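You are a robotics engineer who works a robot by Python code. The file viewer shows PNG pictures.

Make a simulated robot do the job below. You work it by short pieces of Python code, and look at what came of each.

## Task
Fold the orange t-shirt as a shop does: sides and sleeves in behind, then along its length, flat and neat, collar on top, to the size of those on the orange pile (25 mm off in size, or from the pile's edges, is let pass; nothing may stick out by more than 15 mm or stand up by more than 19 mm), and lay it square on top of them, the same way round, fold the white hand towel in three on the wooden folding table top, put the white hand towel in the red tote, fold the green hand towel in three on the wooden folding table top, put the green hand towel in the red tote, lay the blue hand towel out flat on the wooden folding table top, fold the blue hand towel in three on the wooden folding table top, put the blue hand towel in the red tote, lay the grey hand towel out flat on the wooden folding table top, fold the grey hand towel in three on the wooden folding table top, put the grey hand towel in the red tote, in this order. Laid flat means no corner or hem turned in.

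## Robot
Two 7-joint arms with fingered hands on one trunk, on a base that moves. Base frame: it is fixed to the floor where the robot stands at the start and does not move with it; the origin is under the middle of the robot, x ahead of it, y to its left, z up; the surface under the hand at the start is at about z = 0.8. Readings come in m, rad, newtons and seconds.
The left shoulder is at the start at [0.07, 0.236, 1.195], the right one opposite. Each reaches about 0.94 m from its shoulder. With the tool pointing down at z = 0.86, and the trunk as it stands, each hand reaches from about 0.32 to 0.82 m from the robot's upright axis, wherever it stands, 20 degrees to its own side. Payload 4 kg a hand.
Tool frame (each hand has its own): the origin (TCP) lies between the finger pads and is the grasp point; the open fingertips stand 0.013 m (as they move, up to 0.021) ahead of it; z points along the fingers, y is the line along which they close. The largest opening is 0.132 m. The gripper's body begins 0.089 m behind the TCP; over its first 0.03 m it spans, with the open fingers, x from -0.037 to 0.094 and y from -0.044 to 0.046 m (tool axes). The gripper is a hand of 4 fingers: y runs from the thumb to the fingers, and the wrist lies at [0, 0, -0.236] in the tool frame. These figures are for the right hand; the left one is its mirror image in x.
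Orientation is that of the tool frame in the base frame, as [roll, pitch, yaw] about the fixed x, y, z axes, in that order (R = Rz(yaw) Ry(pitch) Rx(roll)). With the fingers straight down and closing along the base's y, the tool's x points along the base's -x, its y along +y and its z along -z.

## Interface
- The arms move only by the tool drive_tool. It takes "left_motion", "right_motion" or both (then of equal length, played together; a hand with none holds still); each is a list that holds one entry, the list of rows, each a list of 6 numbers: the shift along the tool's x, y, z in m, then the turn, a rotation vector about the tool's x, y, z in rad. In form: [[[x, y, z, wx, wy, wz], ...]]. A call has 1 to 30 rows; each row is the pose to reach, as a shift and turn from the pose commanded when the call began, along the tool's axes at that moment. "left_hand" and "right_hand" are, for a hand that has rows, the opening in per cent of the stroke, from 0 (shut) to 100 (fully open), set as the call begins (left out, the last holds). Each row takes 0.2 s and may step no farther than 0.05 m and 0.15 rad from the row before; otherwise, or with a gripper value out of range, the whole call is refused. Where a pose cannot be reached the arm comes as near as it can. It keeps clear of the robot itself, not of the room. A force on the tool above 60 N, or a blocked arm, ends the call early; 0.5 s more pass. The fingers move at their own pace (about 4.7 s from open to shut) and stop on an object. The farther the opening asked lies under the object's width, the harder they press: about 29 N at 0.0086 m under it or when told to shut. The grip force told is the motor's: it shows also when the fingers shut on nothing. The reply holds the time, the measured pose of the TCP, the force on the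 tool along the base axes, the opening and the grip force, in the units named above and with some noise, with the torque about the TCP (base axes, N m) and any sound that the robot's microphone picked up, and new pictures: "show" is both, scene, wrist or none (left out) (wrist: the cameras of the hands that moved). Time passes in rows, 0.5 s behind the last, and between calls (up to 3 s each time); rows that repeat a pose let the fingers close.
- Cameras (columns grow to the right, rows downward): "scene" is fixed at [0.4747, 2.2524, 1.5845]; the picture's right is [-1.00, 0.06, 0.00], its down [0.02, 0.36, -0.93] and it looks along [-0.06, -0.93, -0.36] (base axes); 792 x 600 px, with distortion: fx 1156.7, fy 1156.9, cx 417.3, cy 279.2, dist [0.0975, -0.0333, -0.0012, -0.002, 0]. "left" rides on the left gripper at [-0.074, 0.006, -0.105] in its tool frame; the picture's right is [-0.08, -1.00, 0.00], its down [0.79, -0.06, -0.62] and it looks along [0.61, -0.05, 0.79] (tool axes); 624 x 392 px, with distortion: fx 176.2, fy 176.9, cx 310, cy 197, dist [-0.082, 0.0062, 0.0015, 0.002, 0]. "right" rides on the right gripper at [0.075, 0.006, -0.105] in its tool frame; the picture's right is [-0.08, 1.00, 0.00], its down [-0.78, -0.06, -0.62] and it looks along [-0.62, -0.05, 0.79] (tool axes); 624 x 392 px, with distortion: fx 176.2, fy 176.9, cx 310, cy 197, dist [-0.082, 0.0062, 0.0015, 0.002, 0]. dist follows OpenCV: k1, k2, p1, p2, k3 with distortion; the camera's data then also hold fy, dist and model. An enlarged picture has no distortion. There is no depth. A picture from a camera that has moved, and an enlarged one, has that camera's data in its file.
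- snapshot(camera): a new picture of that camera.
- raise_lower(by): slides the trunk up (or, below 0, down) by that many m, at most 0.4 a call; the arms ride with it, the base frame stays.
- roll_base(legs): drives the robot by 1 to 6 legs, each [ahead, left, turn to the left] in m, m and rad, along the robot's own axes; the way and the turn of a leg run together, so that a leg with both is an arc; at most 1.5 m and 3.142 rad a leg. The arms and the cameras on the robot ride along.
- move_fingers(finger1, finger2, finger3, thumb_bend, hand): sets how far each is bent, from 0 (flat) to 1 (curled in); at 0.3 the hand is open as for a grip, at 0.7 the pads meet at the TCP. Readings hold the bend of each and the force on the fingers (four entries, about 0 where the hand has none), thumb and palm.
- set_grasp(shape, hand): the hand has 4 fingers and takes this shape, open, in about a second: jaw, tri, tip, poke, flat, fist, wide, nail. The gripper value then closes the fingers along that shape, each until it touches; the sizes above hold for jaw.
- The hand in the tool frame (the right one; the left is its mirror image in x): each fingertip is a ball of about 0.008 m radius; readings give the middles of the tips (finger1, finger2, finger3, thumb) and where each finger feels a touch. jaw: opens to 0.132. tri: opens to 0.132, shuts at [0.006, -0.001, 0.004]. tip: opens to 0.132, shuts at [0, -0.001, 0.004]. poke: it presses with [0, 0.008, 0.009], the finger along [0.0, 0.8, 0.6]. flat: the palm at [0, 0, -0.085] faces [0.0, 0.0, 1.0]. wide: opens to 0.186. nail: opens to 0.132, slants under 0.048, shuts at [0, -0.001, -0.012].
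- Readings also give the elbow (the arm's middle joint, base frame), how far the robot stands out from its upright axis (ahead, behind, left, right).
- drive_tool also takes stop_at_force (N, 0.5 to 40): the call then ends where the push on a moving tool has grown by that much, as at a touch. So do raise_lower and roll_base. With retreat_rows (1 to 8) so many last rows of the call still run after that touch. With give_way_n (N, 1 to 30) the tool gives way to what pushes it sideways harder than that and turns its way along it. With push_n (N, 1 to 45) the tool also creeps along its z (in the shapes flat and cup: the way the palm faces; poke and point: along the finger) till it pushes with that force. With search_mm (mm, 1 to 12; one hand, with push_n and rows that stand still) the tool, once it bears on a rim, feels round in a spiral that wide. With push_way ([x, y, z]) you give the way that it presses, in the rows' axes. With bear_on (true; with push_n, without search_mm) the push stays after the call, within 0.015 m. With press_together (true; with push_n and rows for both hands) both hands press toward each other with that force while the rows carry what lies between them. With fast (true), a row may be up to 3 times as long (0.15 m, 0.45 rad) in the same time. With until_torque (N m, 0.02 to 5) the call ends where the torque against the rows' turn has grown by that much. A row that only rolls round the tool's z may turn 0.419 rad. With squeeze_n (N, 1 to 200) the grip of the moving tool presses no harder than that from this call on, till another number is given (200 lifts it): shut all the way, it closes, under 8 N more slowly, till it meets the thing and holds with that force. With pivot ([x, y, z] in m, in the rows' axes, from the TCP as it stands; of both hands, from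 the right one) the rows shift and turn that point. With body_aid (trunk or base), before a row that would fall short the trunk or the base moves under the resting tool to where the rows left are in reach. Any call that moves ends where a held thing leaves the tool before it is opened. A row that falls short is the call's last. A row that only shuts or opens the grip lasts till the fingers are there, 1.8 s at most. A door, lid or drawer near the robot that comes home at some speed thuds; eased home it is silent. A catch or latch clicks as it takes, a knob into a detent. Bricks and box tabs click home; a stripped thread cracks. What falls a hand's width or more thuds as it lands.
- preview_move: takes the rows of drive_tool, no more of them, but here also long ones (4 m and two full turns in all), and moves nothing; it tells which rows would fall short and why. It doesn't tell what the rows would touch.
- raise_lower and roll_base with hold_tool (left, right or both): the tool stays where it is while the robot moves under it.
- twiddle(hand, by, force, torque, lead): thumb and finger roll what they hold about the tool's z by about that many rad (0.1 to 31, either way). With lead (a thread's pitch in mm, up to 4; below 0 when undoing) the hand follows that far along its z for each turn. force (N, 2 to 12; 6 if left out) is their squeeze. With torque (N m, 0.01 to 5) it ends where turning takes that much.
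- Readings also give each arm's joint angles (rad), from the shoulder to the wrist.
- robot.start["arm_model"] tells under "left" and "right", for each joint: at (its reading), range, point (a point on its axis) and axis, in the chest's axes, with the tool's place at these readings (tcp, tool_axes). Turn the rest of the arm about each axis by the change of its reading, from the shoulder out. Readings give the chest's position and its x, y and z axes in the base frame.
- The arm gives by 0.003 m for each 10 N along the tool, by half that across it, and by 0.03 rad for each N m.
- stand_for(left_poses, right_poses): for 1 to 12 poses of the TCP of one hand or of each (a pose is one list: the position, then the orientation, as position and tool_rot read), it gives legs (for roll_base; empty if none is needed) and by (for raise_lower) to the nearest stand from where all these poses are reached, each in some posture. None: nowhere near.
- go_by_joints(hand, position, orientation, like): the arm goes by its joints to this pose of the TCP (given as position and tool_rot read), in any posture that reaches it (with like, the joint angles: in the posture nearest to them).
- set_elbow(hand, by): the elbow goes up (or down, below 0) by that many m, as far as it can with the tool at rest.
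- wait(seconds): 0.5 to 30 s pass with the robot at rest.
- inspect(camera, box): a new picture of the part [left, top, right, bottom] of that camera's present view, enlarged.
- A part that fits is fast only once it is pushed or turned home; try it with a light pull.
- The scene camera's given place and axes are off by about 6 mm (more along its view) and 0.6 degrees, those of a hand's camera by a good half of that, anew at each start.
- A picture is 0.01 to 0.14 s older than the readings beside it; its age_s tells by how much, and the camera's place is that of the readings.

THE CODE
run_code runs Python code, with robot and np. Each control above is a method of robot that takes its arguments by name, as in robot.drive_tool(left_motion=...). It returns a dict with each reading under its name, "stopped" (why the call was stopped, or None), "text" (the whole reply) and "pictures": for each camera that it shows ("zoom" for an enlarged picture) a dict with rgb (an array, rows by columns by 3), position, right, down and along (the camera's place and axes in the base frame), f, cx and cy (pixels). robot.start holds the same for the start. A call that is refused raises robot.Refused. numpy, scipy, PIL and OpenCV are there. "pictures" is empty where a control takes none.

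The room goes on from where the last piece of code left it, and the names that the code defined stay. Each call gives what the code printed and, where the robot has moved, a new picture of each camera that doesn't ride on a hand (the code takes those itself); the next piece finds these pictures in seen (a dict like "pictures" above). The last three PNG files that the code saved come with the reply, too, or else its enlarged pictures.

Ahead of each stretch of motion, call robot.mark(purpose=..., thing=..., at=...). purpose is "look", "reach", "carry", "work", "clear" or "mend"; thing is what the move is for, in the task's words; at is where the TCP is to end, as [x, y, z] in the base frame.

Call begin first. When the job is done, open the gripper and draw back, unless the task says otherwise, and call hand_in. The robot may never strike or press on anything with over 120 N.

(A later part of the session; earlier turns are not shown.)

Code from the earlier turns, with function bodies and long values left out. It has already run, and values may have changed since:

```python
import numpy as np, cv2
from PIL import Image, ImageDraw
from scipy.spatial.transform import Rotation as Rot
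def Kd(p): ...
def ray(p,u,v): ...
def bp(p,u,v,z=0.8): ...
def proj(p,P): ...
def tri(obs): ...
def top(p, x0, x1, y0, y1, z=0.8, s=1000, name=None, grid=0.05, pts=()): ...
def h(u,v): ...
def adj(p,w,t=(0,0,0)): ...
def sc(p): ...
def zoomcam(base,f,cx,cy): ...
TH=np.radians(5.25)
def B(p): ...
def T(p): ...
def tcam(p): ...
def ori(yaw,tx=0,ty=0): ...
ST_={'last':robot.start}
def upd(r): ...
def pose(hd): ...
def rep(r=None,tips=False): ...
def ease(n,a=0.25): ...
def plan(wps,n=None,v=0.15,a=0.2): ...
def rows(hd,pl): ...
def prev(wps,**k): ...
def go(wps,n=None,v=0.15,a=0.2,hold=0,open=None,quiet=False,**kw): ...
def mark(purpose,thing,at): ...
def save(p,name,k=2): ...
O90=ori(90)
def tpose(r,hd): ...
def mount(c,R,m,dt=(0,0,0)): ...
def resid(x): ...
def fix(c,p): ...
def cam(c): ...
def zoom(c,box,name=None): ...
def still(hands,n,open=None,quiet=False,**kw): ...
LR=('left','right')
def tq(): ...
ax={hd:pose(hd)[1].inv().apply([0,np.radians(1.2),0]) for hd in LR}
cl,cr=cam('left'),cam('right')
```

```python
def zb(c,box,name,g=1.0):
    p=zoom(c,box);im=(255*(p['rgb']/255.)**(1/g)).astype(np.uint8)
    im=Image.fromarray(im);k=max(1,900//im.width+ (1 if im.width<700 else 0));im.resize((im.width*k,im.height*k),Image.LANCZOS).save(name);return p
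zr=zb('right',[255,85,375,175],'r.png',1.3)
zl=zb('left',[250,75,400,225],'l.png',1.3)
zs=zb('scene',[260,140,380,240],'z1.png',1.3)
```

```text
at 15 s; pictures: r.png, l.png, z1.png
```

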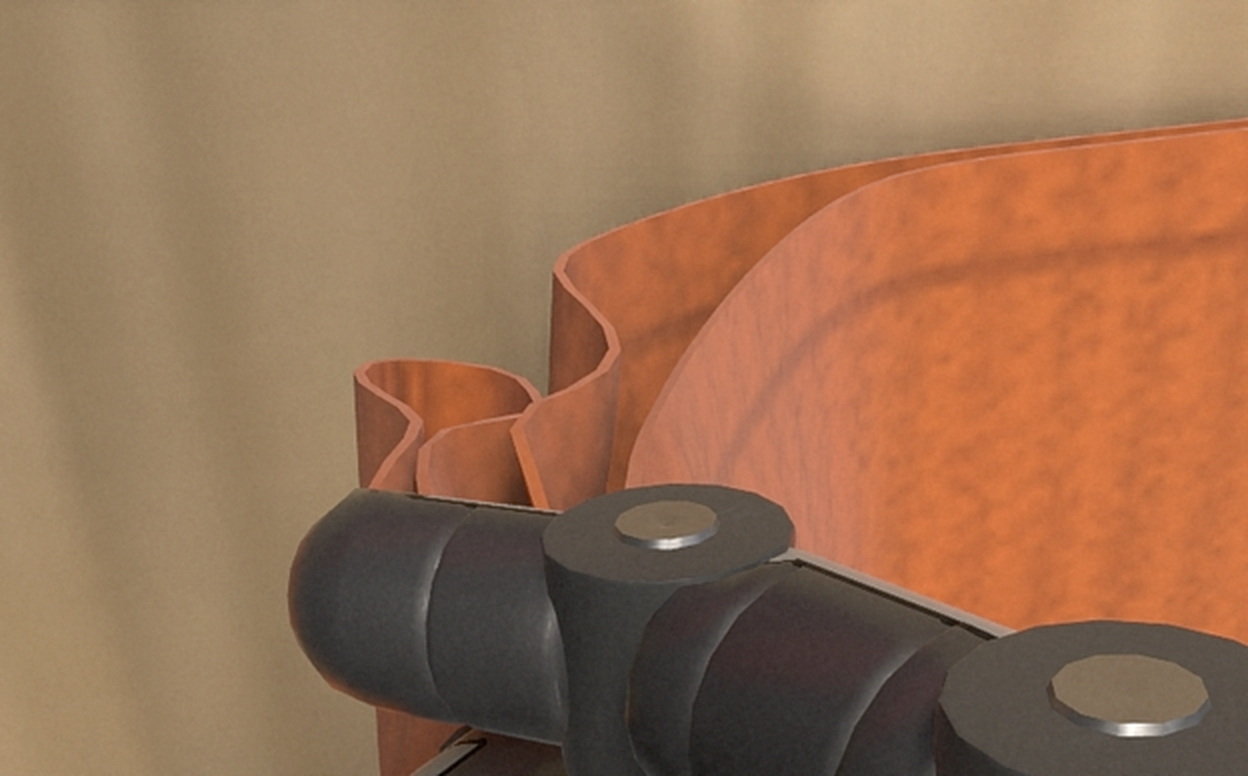

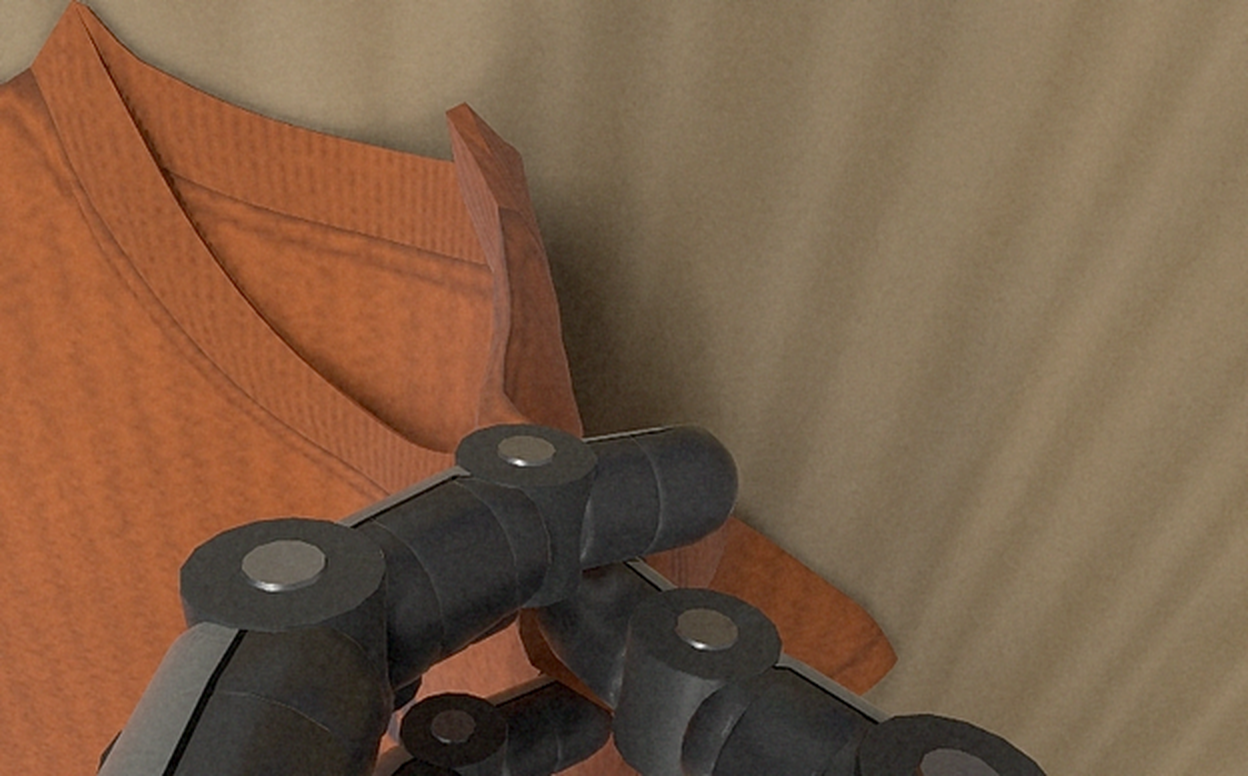

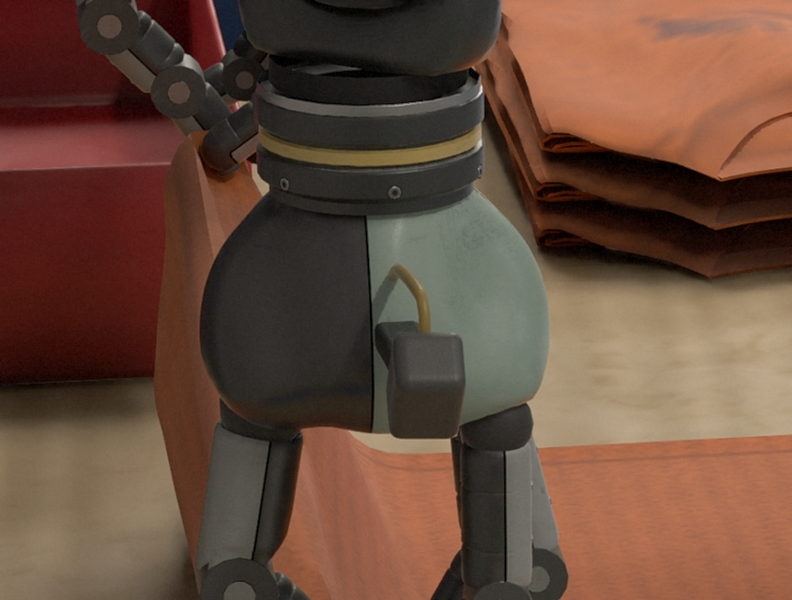

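```python
AM={hd:{k:np.array(v,float) for k,v in robot.start['arm_model'][hd].items()} for hd in LR}
def fk(hd,q):
    m=AM[hd];R=np.eye(3);t=np.zeros(3);ax=[];pt=[]
    for i in range(7):
        a=R@m['axis'][i];p=R@m['point'][i]+t;ax.append(a);pt.append(p)
        Ri=Rot.from_rotvec(a/np.linalg.norm(a)*(q[i]-m['at'][i])).as_matrix();R=Ri@R;t=Ri@(t-p)+p
    return R@m['tcp']+t,R@m['tool_axes'].T,np.array(ax),np.array(pt)
def basepose():
    r=ST_['last'];b=r['robot x, y, heading'];p=T([b[0],b[1],0]);return np.array([p[0],p[1],np.degrees(b[2]-TH),r['chest position'][2]])
def ik(hd,p,R,q,base,it=40):
    Rb=Rot.from_euler('z',np.radians(base[2]));o=np.array([base[0],base[1],base[3]])
    pc=Rb.inv().apply(np.array(p)-o);Rc=(Rb.inv()*R).as_matrix();lo,hi=AM[hd]['range'].T;lo=lo+0.02;hi=hi-0.02;q=np.array(q,float)
    for k in range(it):
        P,M,ax,pt=fk(hd,q);e=np.r_[pc-P,0.3*Rot.from_matrix(Rc@M.T).as_rotvec()]
        if np.linalg.norm(e)<3e-4 and k>2: break
        J=np.r_[np.cross(ax,P-pt).T,0.3*ax.T]
        g=-0.02*(np.exp(-(hi-q)/0.15)-np.exp(-(q-lo)/0.15))*3
        w=np.ones(7)
        for _ in range(2):
            Jw=J*w;Ji=Jw.T@np.linalg.inv(Jw@Jw.T+1e-4*np.eye(6));dq=w*(Ji@e+(np.eye(7)-Ji@Jw)@g*(k<it-10))
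            w=np.where(((q+dq>hi)&(q>hi-1e-3))|((q+dq<lo)&(q<lo+1e-3)),0,w)
        dq*=min(1,0.25/max(1e-9,np.abs(dq).max()));q=np.clip(q+dq,lo,hi)
    P,M,ax,pt=fk(hd,q);e=np.r_[pc-P,0.3*Rot.from_matrix(Rc@M.T).as_rotvec()]
    return q,np.linalg.norm(e),Rb.apply(pt)+o
def sim(steps,q0=None,p0=None,b0=None,verbose=True):
    "steps: list of (base or None, {hand:(p,R)})"
    q={hd:np.array(q0[hd] if q0 else ST_['last'][hd+'_joint angles']) for hd in LR};cur=dict(p0) if p0 else {hd:pose(hd) for hd in LR};b=np.array(b0 if b0 is not None else basepose(),float)
    for nb,tg in steps:
        nb=b if nb is None else np.array(nb,float);worst={hd:0 for hd in LR};dmin=9
        for f in np.linspace(0,1,9)[1:]:
            bb=b+(nb-b)*f;pts={}
            for hd in LR:
                p1,R1=tg.get(hd,cur[hd]);p=cur[hd][0]+(np.array(p1)-cur[hd][0])*f;R=Rot.from_rotvec((R1*cur[hd][1].inv()).as_rotvec()*f)*cur[hd][1]
                q[hd],e,pt=ik(hd,p,R,q[hd],bb);worst[hd]=max(worst[hd],e)
                ch=np.array([pt[3],pt[4],pt[5],p]);pts[hd]=np.concatenate([np.linspace(ch[i],ch[i+1],8) for i in range(3)]);pts[hd+'e']=pt[3]
            dmin=min(dmin,np.linalg.norm(pts['left'][:,None]-pts['right'][None],axis=2).min())
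        for hd in LR:
            if hd in tg: cur[hd]=(np.array(tg[hd][0],float),tg[hd][1])
        b=nb
        if verbose: print('base',b.round(2),'gap %.2f'%dmin,*['| %s err %.3f q %s elb %s'%(hd[0],worst[hd],q[hd].round(1).tolist(),pts[hd+'e'].round(2).tolist()) for hd in LR])
    return q,cur,b
b=basepose();print(b)
for hd in LR:
    P,M,_,_=fk(hd,ST_['last'][hd+'_joint angles']);print(Rot.from_euler('z',np.radians(b[2])).apply(P)+[b[0],b[1],b[3]],pose(hd)[0])
for yl,yr in((0,180),(0,0),(180,180),(180,0)):
  print('yaws',yl,yr)
  OL,OR=ori(yl*0.999),ori(yr*0.999);bb=[-0.1,0.25,-15,1.195];bh=[-0.1,0.25,-15,1.45];b2=[-0.1,0.05,-15,1.195]
  sim([(bb,{'left':((0.5,0.45,0.95),O90),'right':((0.35,0.1,0.95),O90)}),(None,{'left':((0.535,0.42,0.816),OL),'right':((0.29,0.42,0.816),OR)}),
     (bh,{'left':((0.69,0.45,1.48),OL),'right':((0.27,0.45,1.48),OR)}),(b2,{'left':((0.69,-0.2,0.82),OL),'right':((0.27,-0.2,0.82),OR)})])
```

```text
[ 4.67006171e-03 -1.63417368e-03 -5.30729578e+00  1.19610000e+00]
[0.54249671 0.42139082 0.9414357 ] [0.54322009 0.42557982 0.9363    ]
[ 0.55258227 -0.19628499  0.94008364] [ 0.55404662 -0.19210204  0.937     ]
yaws 0 180
base [ -0.1    0.25 -15.     1.2 ] gap 0.36 | l err 0.000 q [-0.8, 2.4, 0.6, 1.8, -1.0, 0.5, -0.4] elb [0.28, 0.62, 1.37] | r err 0.000 q [2.1, 0.2, -2.0, 1.8, -1.2, 0.4, -0.2] elb [0.19, -0.13, 1.35]
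base [ -0.1    0.25 -15.     1.2 ] gap 0.19 | l err 0.001 q [-1.1, 2.5, 0.5, 1.6, -0.8, 0.4, -1.9] elb [0.34, 0.56, 1.3] | r err 0.045 q [1.4, -0.4, -1.6, 1.4, -1.4, -0.2, -1.7] elb [0.24, 0.08, 1.14]
base [ -0.1    0.25 -15.     1.45] gap 0.17 | l err 0.110 q [-0.8, 2.5, 0.8, 1.0, -1.4, 0.6, -2.6] elb [0.29, 0.57, 1.66] | r err 0.058 q [2.6, -0.4, -1.5, 1.2, -1.4, 0.9, -1.7] elb [0.11, 0.11, 1.71]
base [ -0.1    0.05 -15.     1.2 ] gap 0.17 | l err 0.306 q [-1.1, 2.5, 0.8, 1.6, -0.5, 0.3, -1.8] elb [0.34, 0.36, 1.3] | r err 0.003 q [2.1, 0.3, -2.5, 2.1, -0.7, 0.1, -1.8] elb [0.17, -0.36, 1.35]
yaws 0 0
base [ -0.1    0.25 -15.     1.2 ] gap 0.36 | l err 0.000 q [-0.8, 2.4, 0.6, 1.8, -1.0, 0.5, -0.4] elb [0.28, 0.62, 1.37] | r err 0.000 q [2.1, 0.2, -2.0, 1.8, -1.2, 0.4, -0.2] elb [0.19, -0.13, 1.35]
base [ -0.1    0.25 -15.     1.2 ] gap 0.19 | l err 0.001 q [-1.1, 2.5, 0.5, 1.6, -0.8, 0.4, -1.9] elb [0.34, 0.56, 1.3] | r err 0.045 q [1.4, -0.4, -1.6, 1.4, -1.4, -0.2, 1.5] elb [0.24, 0.08, 1.14]
base [ -0.1    0.25 -15.     1.45] gap 0.17 | l err 0.110 q [-0.8, 2.5, 0.8, 1.0, -1.4, 0.6, -2.6] elb [0.29, 0.57, 1.66] | r err 0.058 q [2.6, -0.4, -1.5, 1.2, -1.4, 0.9, 1.5] elb [0.11, 0.11, 1.71]
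base [ -0.1    0.05 -15.     1.2 ] gap 0.17 | l err 0.306 q [-1.1, 2.5, 0.8, 1.6, -0.5, 0.3, -1.8] elb [0.34, 0.36, 1.3] | r err 0.003 q [2.1, 0.3, -2.5, 2.1, -0.7, 0.1, 1.4] elb [0.17, -0.36, 1.35]
yaws 180 180
base [ -0.1    0.25 -15.     1.2 ] gap 0.36 | l err 0.000 q [-0.8, 2.4, 0.6, 1.8, -1.0, 0.5, -0.4] elb [0.28, 0.62, 1.37] | r err 0.000 q [2.1, 0.2, -2.0, 1.8, -1.2, 0.4, -0.2] elb [0.19, -0.13, 1.35]
base [ -0.1    0.25 -15.     1.2 ] gap 0.20 | l err 0.001 q [-1.1, 2.5, 0.5, 1.6, -0.8, 0.4, 1.2] elb [0.34, 0.56, 1.3] | r err 0.045 q [1.4, -0.4, -1.6, 1.4, -1.4, -0.2, -1.7] elb [0.24, 0.08, 1.14]
base [ -0.1    0.25 -15.     1.45] gap 0.17 | l err 0.110 q [-0.8, 2.5, 0.8, 1.0, -1.4, 0.6, 0.6] elb [0.29, 0.57, 1.66] | r err 0.058 q [2.6, -0.4, -1.5, 1.2, -1.4, 0.9, -1.7] elb [0.11, 0.11, 1.71]
base [ -0.1    0.05 -15.     1.2 ] gap 0.17 | l err 0.306 q [-1.1, 2.5, 0.8, 1.6, -0.5, 0.3, 1.3] elb [0.34, 0.36, 1.3] | r err 0.003 q [2.1, 0.3, -2.5, 2.1, -0.7, 0.1, -1.8] elb [0.17, -0.36, 1.35]
yaws 180 0
base [ -0.1    0.25 -15.     1.2 ] gap 0.36 | l err 0.000 q [-0.8, 2.4, 0.6, 1.8, -1.0, 0.5, -0.4] elb [0.28, 0.62, 1.37] | r err 0.000 q [2.1, 0.2, -2.0, 1.8, -1.2, 0.4, -0.2] elb [0.19, -0.13, 1.35]
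base [ -0.1    0.25 -15.     1.2 ] gap 0.20 | l err 0.001 q [-1.1, 2.5, 0.5, 1.6, -0.8, 0.4, 1.2] elb [0.34, 0.56, 1.3] | r err 0.045 q [1.4, -0.4, -1.6, 1.4, -1.4, -0.2, 1.5] elb [0.24, 0.08, 1.14]
base [ -0.1    0.25 -15.     1.45] gap 0.17 | l err 0.110 q [-0.8, 2.5, 0.8, 1.0, -1.4, 0.6, 0.6] elb [0.29, 0.57, 1.66] | r err 0.058 q [2.6, -0.4, -1.5, 1.2, -1.4, 0.9, 1.5] elb [0.11, 0.11, 1.71]
base [ -0.1    0.05 -15.     1.2 ] gap 0.17 | l err 0.306 q [-1.1, 2.5, 0.8, 1.6, -0.5, 0.3, 1.3] elb [0.34, 0.36, 1.3] | r err 0.003 q [2.1, 0.3, -2.5, 2.1, -0.7, 0.1, 1.4] elb [0.17, -0.36, 1.35]
at 15 s; pictures: none, as the robot has not moved
```

```python
zs=zb('scene',[270,235,400,345],'z1.png',1.8)
zl=zb('left',[265,150,365,330],'l.png',1.6)
zr=zb('right',[250,170,380,330],'r.png',1.6)
```

```text
at 15 s; pictures: z1.png, l.png, r.png
```

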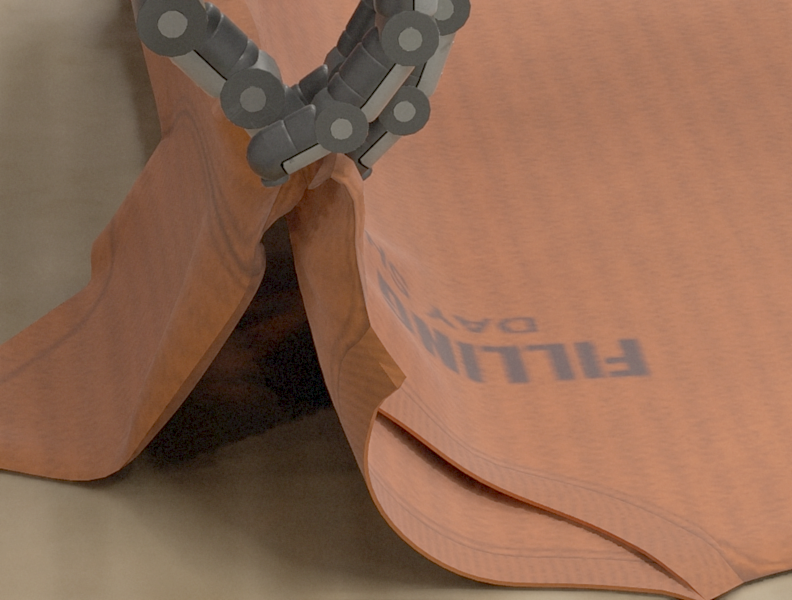

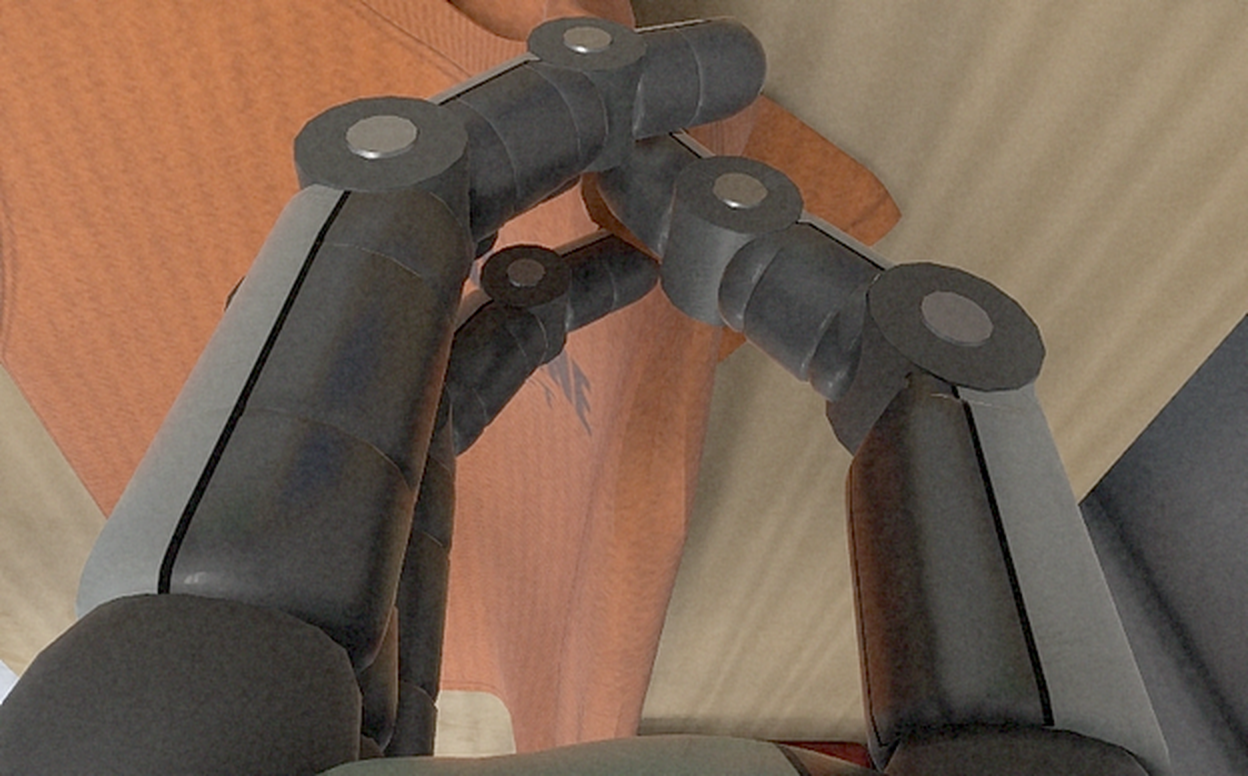

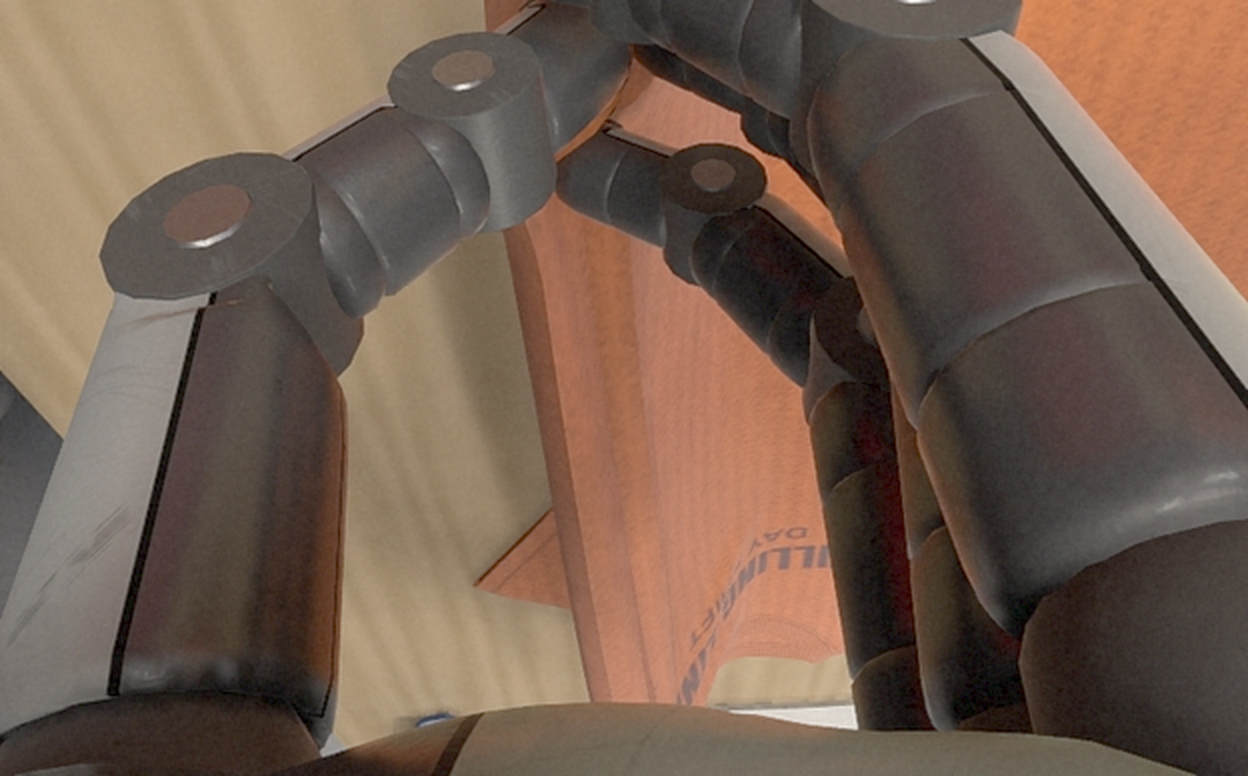

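```python
mark('mend','orange t-shirt',(0.54,0.424,0.83))
go({'left':[((0.54,0.423,0.828),O90)],'right':[((0.555,-0.189,0.828),O90)]},v=0.12)
go({'left':[((0.54,0.423,0.830),O90),((0.535,0.425,0.845),O90),((0.51,0.43,0.90),ori(80))],'right':[((0.555,-0.189,0.830),O90),((0.55,-0.19,0.845),O90),((0.52,-0.195,0.90),ori(100))]},n=9,a=0.4,open=38)
cl,cr=cam('left'),cam('right')
save(cl,'l.png');save(cr,'r.png')
zs=zb('scene',[150,190,570,370],'z1.png',1.2)
```

```text
t 17.2 stopped None base [0.0048, -0.0012, -0.001] chest z 1.1949
  left [0.54   0.4233 0.8285] z [-0.   -0.01 -1.  ] y [-1. -0.  0.] F [-0.2 -1.8  1. ] w 0.0 g 29.6 ff [0.1, 0.0, 0.1, 0.1, 0.1, 0.0] q [-0.91  2.21  0.34  1.68 -0.86  0.31 -0.85] elb [0.3  0.48 1.31]
  right [ 0.5533 -0.1893  0.8278] z [-0.01  0.   -1.  ] y [-1.    0.    0.01] F [0.3 2.2 0.8] w 0.0 g 28.9 ff [0.0, 0.0, 0.0, 0.0, 0.0, 0.0] q [ 1.8   0.38 -2.12  1.55 -1.12  0.22 -0.5 ] elb [ 0.36 -0.37  1.26]
t 19.5 stopped None base [0.0048, -0.0012, -0.001] chest z 1.1955
  left [0.5102 0.4296 0.8992] z [ 0. -0. -1.] y [-0.99  0.17 -0.  ] F [0.1 0.2 0. ] w 0.0506 g 0.1 ff [0.1, 0.0, 0.0, 0.1, 0.1, 0.0] q [-0.61  2.16  0.22  1.83 -1.    0.35 -1.04] elb [0.26 0.5  1.34]
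  right [ 0.5209 -0.1945  0.8993] z [ 0. -0. -1.] y [-0.98 -0.17 -0.  ] F [0.2 0.4 0. ] w 0.0497 g 0.0 ff [0.1, 0.0, 0.0, 0.0, 0.0, 0.0] q [ 1.97  0.47 -2.09  1.76 -1.18  0.28 -0.58] elb [ 0.34 -0.4   1.31]
at 20 s; pictures: scene, l.png, r.png, z1.png
```

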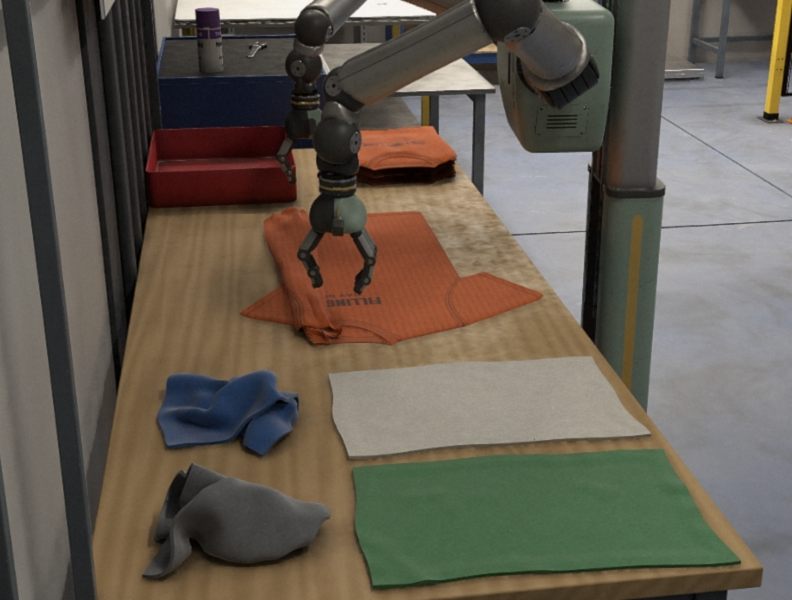

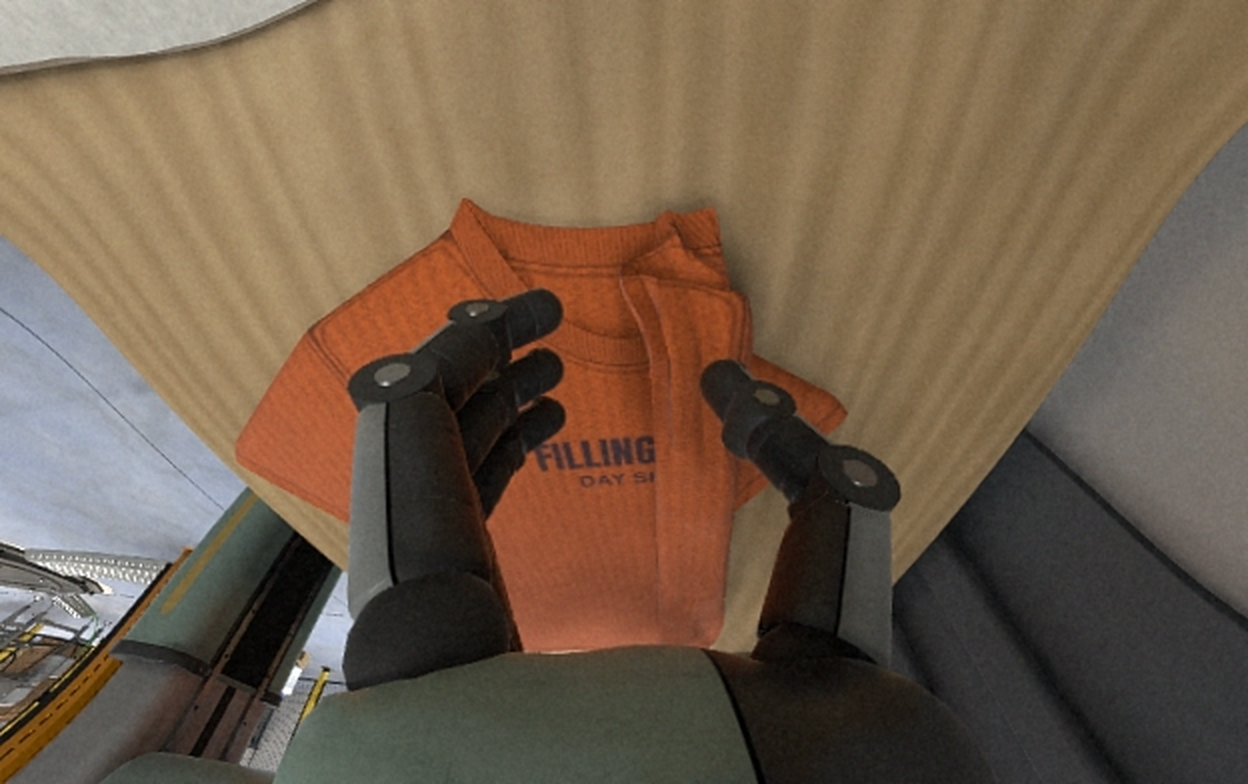

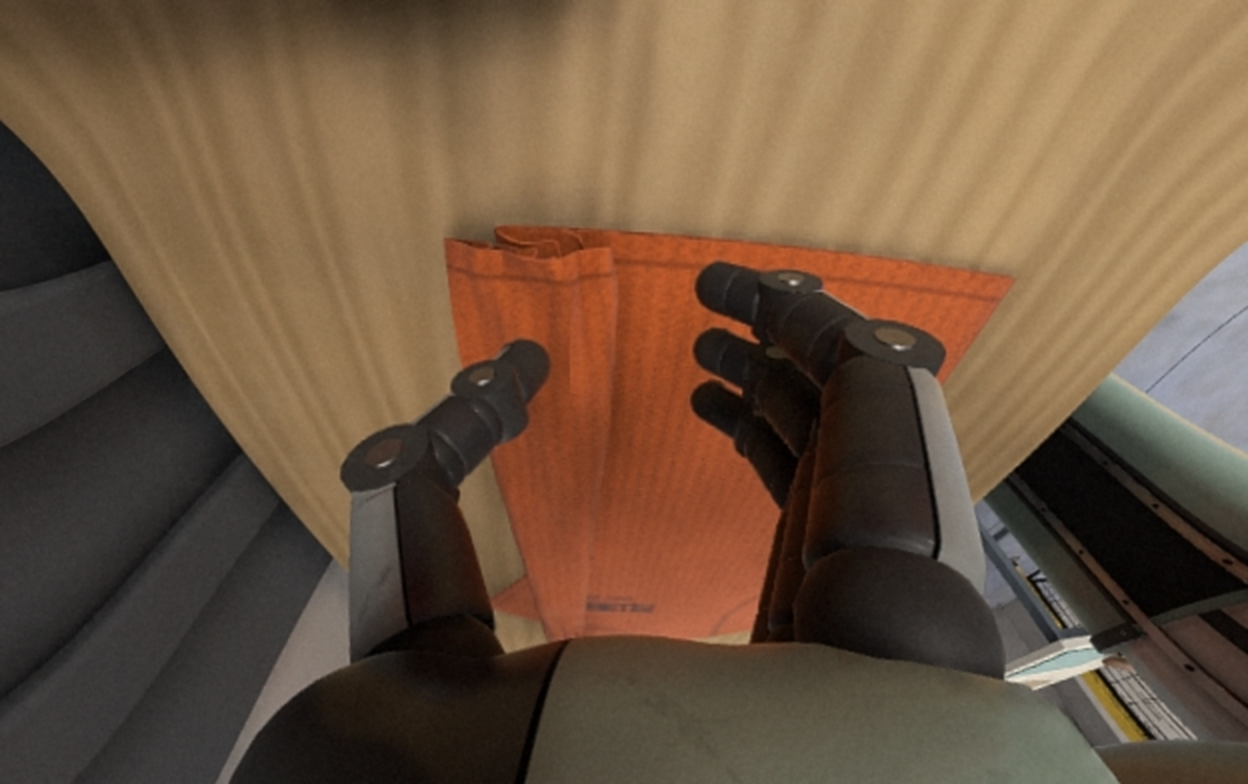

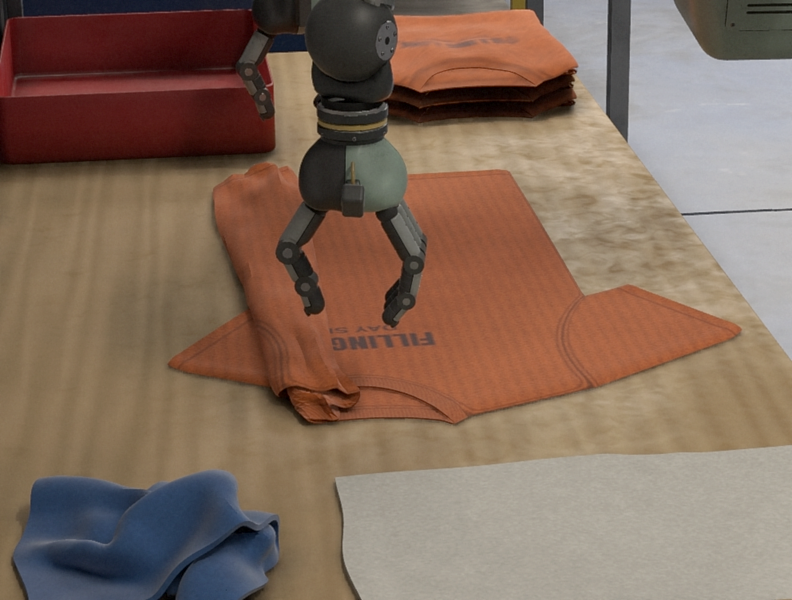

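```python
print('L',[bp(cl,*h(*a),0.805).round(4) for a in((467,198),(447,230),(309,329),(236,457))])
print('R',[bp(cr,*h(*a),0.805).round(4) for a in((1015,279),(850,254),(700,238),(950,380))])
print('S',[bp(zs,*a,0.805).round(4) for a in((508,170),(583,295),(457,423),(597,386),(742,330))])
OL,OR=ori(0),ori(179.9)
sim([(None,{'left':((0.365,0.44,0.816),OL),'right':((0.375,-0.2,0.816),OR)}),
     (None,{'left':((0.62,0.42,1.23),ori(0,0,-25)),'right':((0.63,-0.18,1.23),ori(179.9,0,-25))}),
     (None,{'left':((0.25,0.42,0.82),OL),'right':((0.26,-0.18,0.82),OR)})]);
```

```text
L [array([0.4325, 0.4857, 0.805 ]), array([0.4164, 0.4716, 0.805 ]), array([0.2984, 0.4256, 0.805 ]), array([0.1307, 0.3119, 0.805 ])]
R [array([ 0.2769, -0.2233,  0.805 ]), array([ 0.3941, -0.22  ,  0.805 ]), array([ 0.4812, -0.2175,  0.805 ]), array([ 0.2719, -0.1451,  0.805 ])]
S [array([ 0.2706, -0.2275,  0.805 ]), array([0.2633, 0.1939, 0.805 ]), array([0.4316, 0.4855, 0.805 ]), array([0.2955, 0.4234, 0.805 ]), array([0.1305, 0.3096, 0.805 ])]
base [ 0.   -0.   -5.31  1.2 ] gap 0.60 | l err 0.000 q [-0.3, 2.0, -0.4, 2.2, -0.8, 0.0, -2.5] elb [0.19, 0.53, 1.33] | r err 0.000 q [1.9, 0.5, -2.3, 2.2, -1.0, -0.0, -1.7] elb [0.33, -0.43, 1.29]
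base [ 0.   -0.   -5.31  1.2 ] gap 0.54 | l err 0.000 q [-0.2, 2.5, 0.2, 1.5, -0.9, 0.7, -2.5] elb [0.19, 0.42, 1.47] | r err 0.000 q [2.5, 0.3, -2.1, 1.4, -1.2, 0.6, -2.1] elb [0.26, -0.34, 1.46]
base [ 0.   -0.   -5.31  1.2 ] gap 0.55 | l err 0.000 q [0.4, 2.0, -1.1, 2.5, -0.8, -0.2, -2.5] elb [0.09, 0.55, 1.32] | r err 0.016 q [1.5, 0.6, -1.8, 2.5, -1.4, -0.2, -1.4] elb [0.33, -0.45, 1.17]
at 20 s; pictures: none, as the robot has not moved
```

```python
mark('reach','orange t-shirt',(0.369,0.434,0.815))
for hd in LR: upd(robot.set_grasp(shape='tip',hand=hd))
rep(tips=True)
OL,OR=ori(0,-0.8),ori(179.9,1.3)
go({'left':[((0.40,0.434,0.885),ori(15)),((0.369,0.4335,0.835),OL)],'right':[((0.41,-0.20,0.885),ori(165)),((0.384,-0.2005,0.835),OR)]},v=0.19,open=38)
rep(tips=True)
cl,cr=cam('left'),cam('right')
save(cl,'l.png');save(cr,'r.png')
zs=zb('scene',[340,230,480,360],'z1.png',1.2)
```

```text
t 21.3 stopped None base [0.0048, -0.0012, -0.001] chest z 1.1955
  left [0.5102 0.4296 0.8991] z [ 0. -0. -1.] y [-0.99  0.17 -0.  ] F [0.1 0.1 0. ] w 0.1316 g 0.1 ff [0.0, 0.1, 0.0, 0.0, 0.1, 0.1] q [-0.61  2.16  0.22  1.83 -1.    0.35 -1.04] elb [0.26 0.5  1.34]
    tips [[-0.0239, 0.1015, -0.013], [0.0004, 0.074, 0.0048], [0.023, 0.1035, -0.0123], [-0.0001, -0.0759, 0.0041]] [0.01, 0.3, 0.0, 0.3]
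  right [ 0.5209 -0.1946  0.8995] z [ 0. -0. -1.] y [-0.99 -0.17 -0.  ] F [ 0.3  0.5 -0.2] w 0.1313 g 0.1 ff [0.0, 0.0, 0.0, 0.0, 0.0, 0.0] q [ 1.97  0.47 -2.09  1.76 -1.18  0.28 -0.58] elb [ 0.34 -0.4   1.31]
    tips [[0.023, 0.0981, -0.0076], [-0.0002, 0.0742, 0.0048], [-0.023, 0.0996, -0.0088], [0.0001, -0.0725, 0.0044]] [0.06, 0.31, 0.05, 0.31]
t 24.6 stopped None base [0.0048, -0.0012, -0.001] chest z 1.1953
  left [0.3692 0.434  0.8354] z [ 0.   -0.01 -1.  ] y [-0.    1.   -0.01] F [0.1 0.2 0.2] w 0.0502 g 0.0 ff [0.1, 0.1, 0.1, 0.0, 0.0, 0.0] q [-0.16  2.02 -0.38  2.21 -0.87  0.06 -2.44] elb [0.17 0.54 1.33]
  right [ 0.3837 -0.201   0.8347] z [ 0.    0.03 -1.  ] y [-0.01 -1.   -0.03] F [0.2 0.4 0. ] w 0.0497 g 0.0 ff [0.0, 0.1, 0.0, 0.1, 0.1, 0.0] q [ 1.96  0.61 -2.23  2.24 -1.02  0.   -1.71] elb [ 0.31 -0.44  1.29]
t 24.6 stopped None base [0.0048, -0.0012, -0.001] chest z 1.1953
  left [0.3692 0.434  0.8354] z [ 0.   -0.01 -1.  ] y [-0.    1.   -0.01] F [0.1 0.2 0.2] w 0.0502 g 0.0 ff [0.1, 0.1, 0.1, 0.0, 0.0, 0.0] q [-0.16  2.02 -0.38  2.21 -0.87  0.06 -2.44] elb [0.17 0.54 1.33]
    tips [[-0.0231, 0.1014, -0.0112], [-0.0004, 0.0324, 0.0053], [0.0232, 0.1025, -0.0122], [-0.0007, -0.0347, 0.0046]] [0.01, 0.55, 0.0, 0.55]
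  right [ 0.3837 -0.201   0.8347] z [ 0.    0.03 -1.  ] y [-0.01 -1.   -0.03] F [0.2 0.4 0. ] w 0.0497 g 0.0 ff [0.0, 0.1, 0.0, 0.1, 0.1, 0.0] q [ 1.96  0.61 -2.23  2.24 -1.02  0.   -1.71] elb [ 0.31 -0.44  1.29]
    tips [[0.0231, 0.1019, -0.0124], [-0.0004, 0.033, 0.0043], [-0.023, 0.1034, -0.0122], [0.0001, -0.0346, 0.0048]] [0.01, 0.55, 0.01, 0.55]
at 25 s; pictures: scene, l.png, r.png, z1.png
```

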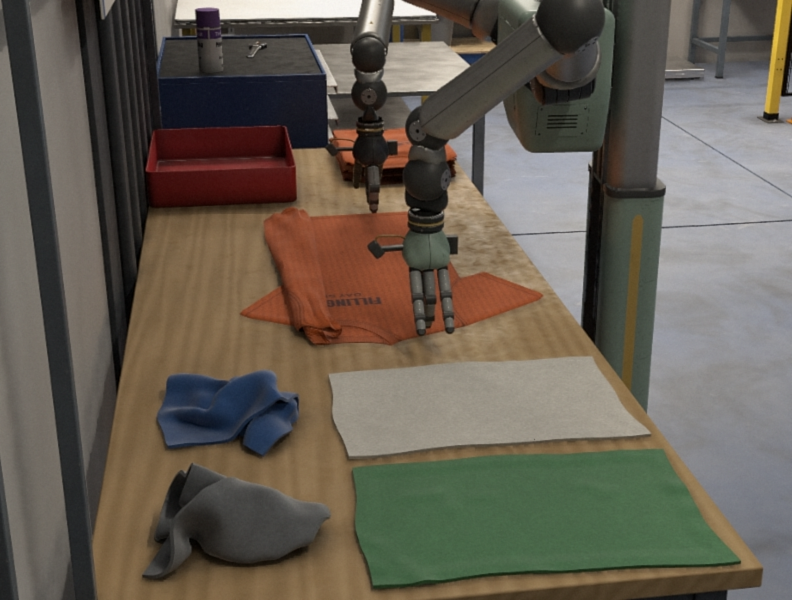

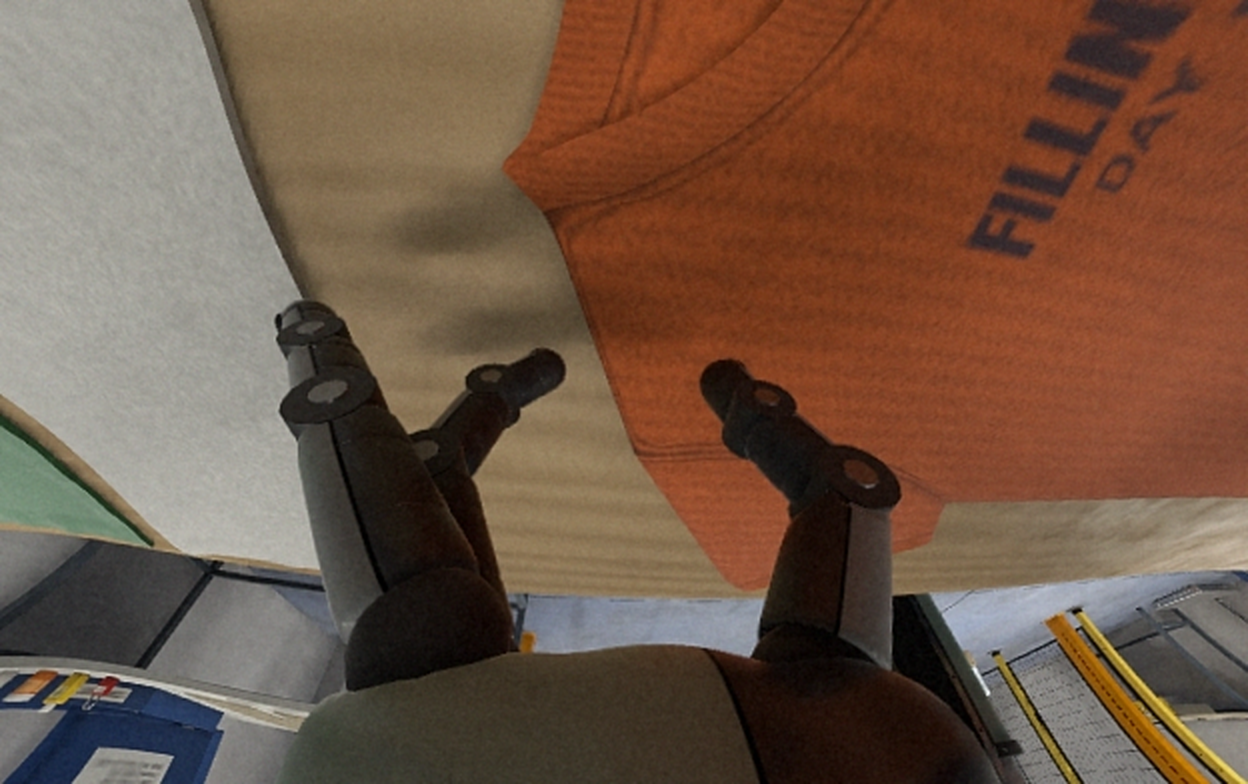

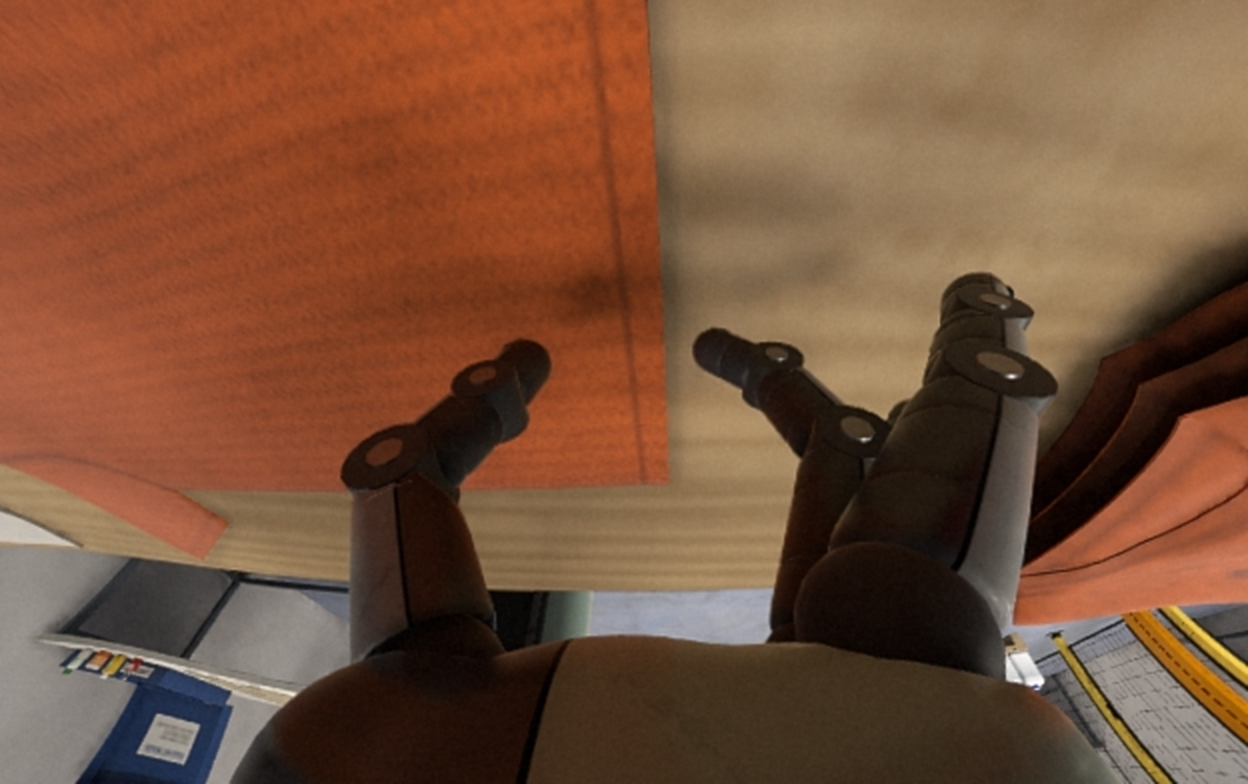

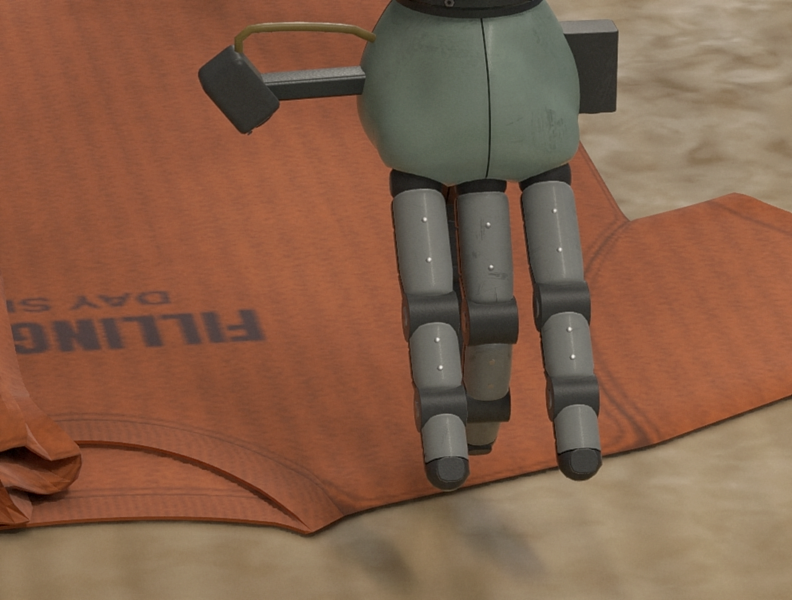

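```python
print('L',[bp(cl,*h(*a),0.804).round(4) for a in((503,166),(546,214),(590,330),(636,455))])
print('R',[bp(cr,*h(*a),0.804).round(4) for a in((668,484),(662,300),(650,20))])
def tipsT(hd):
    p,R=pose(hd);return p+R.apply(np.array(ST_['last'][hd+'_fingertips']))
print(tipsT('left')[[1,3]].round(4),tipsT('right')[[1,3]].round(4))
def rel(hd,d=(0,0,0),w=(0,0,0)):
    R=pose(hd)[1];return [*R.inv().apply(d).tolist(),*R.inv().apply(np.radians(w)).tolist()]
def press(tg,n=6,F=7):
    "tg: {hand:(shift, turn)} in table axes"
    r=upd(robot.drive_tool(**{hd+'_motion':[[rel(hd,*a)]*n] for hd,a in tg.items()},push_n=F));rep();tq();return r
```

```text
L [array([0.4314, 0.4834, 0.804 ]), array([0.4169, 0.4693, 0.804 ]), array([0.3716, 0.4519, 0.804 ]), array([0.2946, 0.4233, 0.804 ])]
R [array([ 0.2731, -0.2205,  0.804 ]), array([ 0.3922, -0.2181,  0.804 ]), array([ 0.4787, -0.2166,  0.804 ])]
[[0.3695 0.4664 0.8298]
 [0.3699 0.3993 0.8312]] [[ 0.3831 -0.2338  0.8295]
 [ 0.384  -0.1662  0.8308]]
at 25 s; pictures: none, as the robot has not moved
```

```python
go({'left':[((0.368,0.4315,0.821),OL)],'right':[((0.382,-0.1985,0.821),OR)]},n=2,quiet=True)
press({'left':((0,0,0),(0,0,0)),'right':((0,0,0),(0,0,0))},n=5);rep(tips=True)
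```

```text
t 27.0 stopped None base [0.0048, -0.0012, -0.001] chest z 1.1949
  left [0.3678 0.4311 0.8143] z [-0.   -0.01 -1.  ] y [ 0.01  1.   -0.01] F [-0.8  0.4  8.1] w 0.0502 g 0.0 ff [0.0, 2.1, 0.1, 0.1, 0.0, 0.1] q [-0.24  1.97 -0.34  2.19 -0.86  0.02 -2.46] elb [0.18 0.55 1.31]
  right [ 0.382  -0.1982  0.8132] z [ 0.    0.02 -1.  ] y [ 0.   -1.   -0.02] F [0.3 0.1 7.3] w 0.0506 g 0.1 ff [0.0, 4.9, 0.0, 0.0, 0.0, 0.1] q [ 1.86  0.61 -2.18  2.21 -1.05 -0.06 -1.73] elb [ 0.32 -0.45  1.26]
   left tool torque [0.14 0.06 0.01] tool F [ 0.8  0.3 -8.1]
   right tool torque [-0.15 -0.03  0.01] tool F [ 0.3 -0.2 -7.3]
t 27.0 stopped None base [0.0048, -0.0012, -0.001] chest z 1.1949
  left [0.3678 0.4311 0.8143] z [-0.   -0.01 -1.  ] y [ 0.01  1.   -0.01] F [-0.8  0.4  8.1] w 0.0502 g 0.0 ff [0.0, 2.1, 0.1, 0.1, 0.0, 0.1] q [-0.24  1.97 -0.34  2.19 -0.86  0.02 -2.46] elb [0.18 0.55 1.31]
    tips [[-0.0231, 0.1014, -0.0112], [-0.0004, 0.0324, 0.0053], [0.0232, 0.1025, -0.0122], [-0.0001, -0.0342, 0.0029]] [0.01, 0.55, 0.0, 0.55]
  right [ 0.382  -0.1982  0.8132] z [ 0.    0.02 -1.  ] y [ 0.   -1.   -0.02] F [0.3 0.1 7.3] w 0.0506 g 0.1 ff [0.0, 4.9, 0.0, 0.0, 0.0, 0.1] q [ 1.86  0.61 -2.18  2.21 -1.05 -0.06 -1.73] elb [ 0.32 -0.45  1.26]
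    tips [[0.0231, 0.1019, -0.0124], [-0.0004, 0.033, 0.0043], [-0.023, 0.1034, -0.0122], [0.0001, -0.0346, 0.0048]] [0.01, 0.55, 0.01, 0.55]
at 27 s; pictures: scene
```

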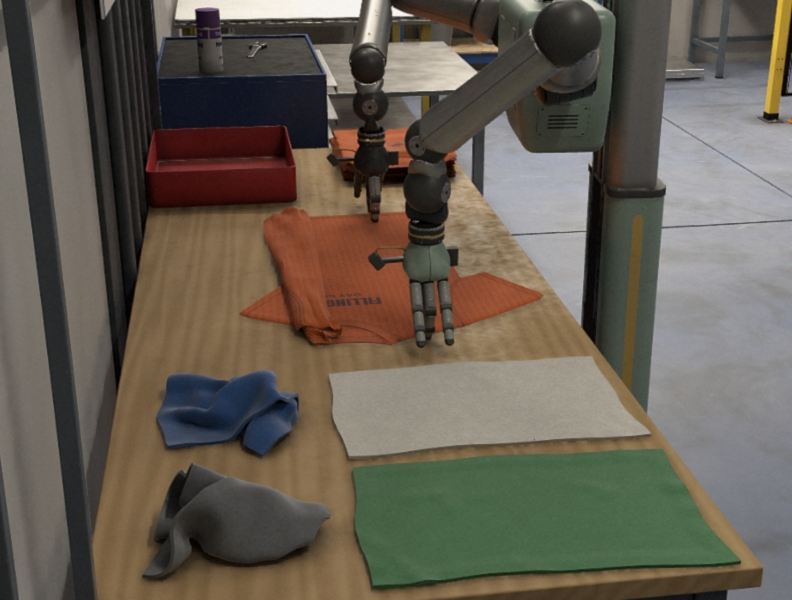

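```python
def sweep(hands,d=0.024,n=9,F=7,sgn=-1,hold=2,w=None):
    "close while the tool slides along its y (sgn -1: toward the thumb), level"
    args={}
    for hd in hands:
        R=pose(hd)[1];y=R.apply([0,1,0]);y[2]=0;y/=np.linalg.norm(y);s=sgn[hd] if isinstance(sgn,dict) else sgn
        rw=[rel(hd,s*y*d*min(1,(i+1.5)/n)) for i in range(n)];args[hd+'_motion']=[rw+[rw[-1]]*hold];args[hd+'_hand']=0
        if w: args['push_way']=w
    r=upd(robot.drive_tool(**args,push_n=F));rep(tips=True);return r
sweep(LR);tq()
zl=zb('left',[240,130,380,240],'l.png',1.4)
zr=zb('right',[240,120,380,230],'r.png',1.4)
zs=zb('scene',[370,270,490,360],'z1.png',1.3)
```

```text
t 29.7 stopped None base [0.0048, -0.0011, -0.001] chest z 1.1948
  left [0.3685 0.409  0.816 ] z [ 0.   -0.01 -1.  ] y [ 0.01  1.   -0.01] F [ 0.4  3.4 10.2] w 0.0007 g 0.0 ff [0.0, 7.4, 0.0, 0.0, 0.0, 0.0] q [-0.31  1.96 -0.22  2.23 -0.91 -0.02 -2.38] elb [0.19 0.55 1.3 ]
    tips [[-0.0228, 0.101, -0.0116], [-0.0004, 0.0089, 0.0068], [0.0232, 0.1025, -0.0122], [0.0001, -0.0126, 0.0038]] [0.02, 0.69, 0.0, 0.68]
  right [ 0.3826 -0.1731  0.814 ] z [ 0.    0.02 -1.  ] y [ 0.01 -1.   -0.02] F [0.2 0.2 7.1] w 0.0022 g 0.0 ff [0.0, 0.0, 0.1, 0.0, 0.0, 0.0] q [ 1.84  0.55 -2.15  2.19 -1.06 -0.05 -1.67] elb [ 0.34 -0.43  1.26]
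    tips [[0.0231, 0.1019, -0.0124], [0.0008, 0.0095, 0.0059], [-0.023, 0.1034, -0.0122], [-0.0006, -0.0099, 0.0026]] [0.01, 0.68, 0.01, 0.69]
   left tool torque [-0.04  0.12 -0.  ] tool F [ -0.4   3.3 -10.2]
   right tool torque [ 0.06 -0.02 -0.01] tool F [ 0.2 -0.3 -7.1]
at 31 s; pictures: scene, l.png, r.png, z1.png
```

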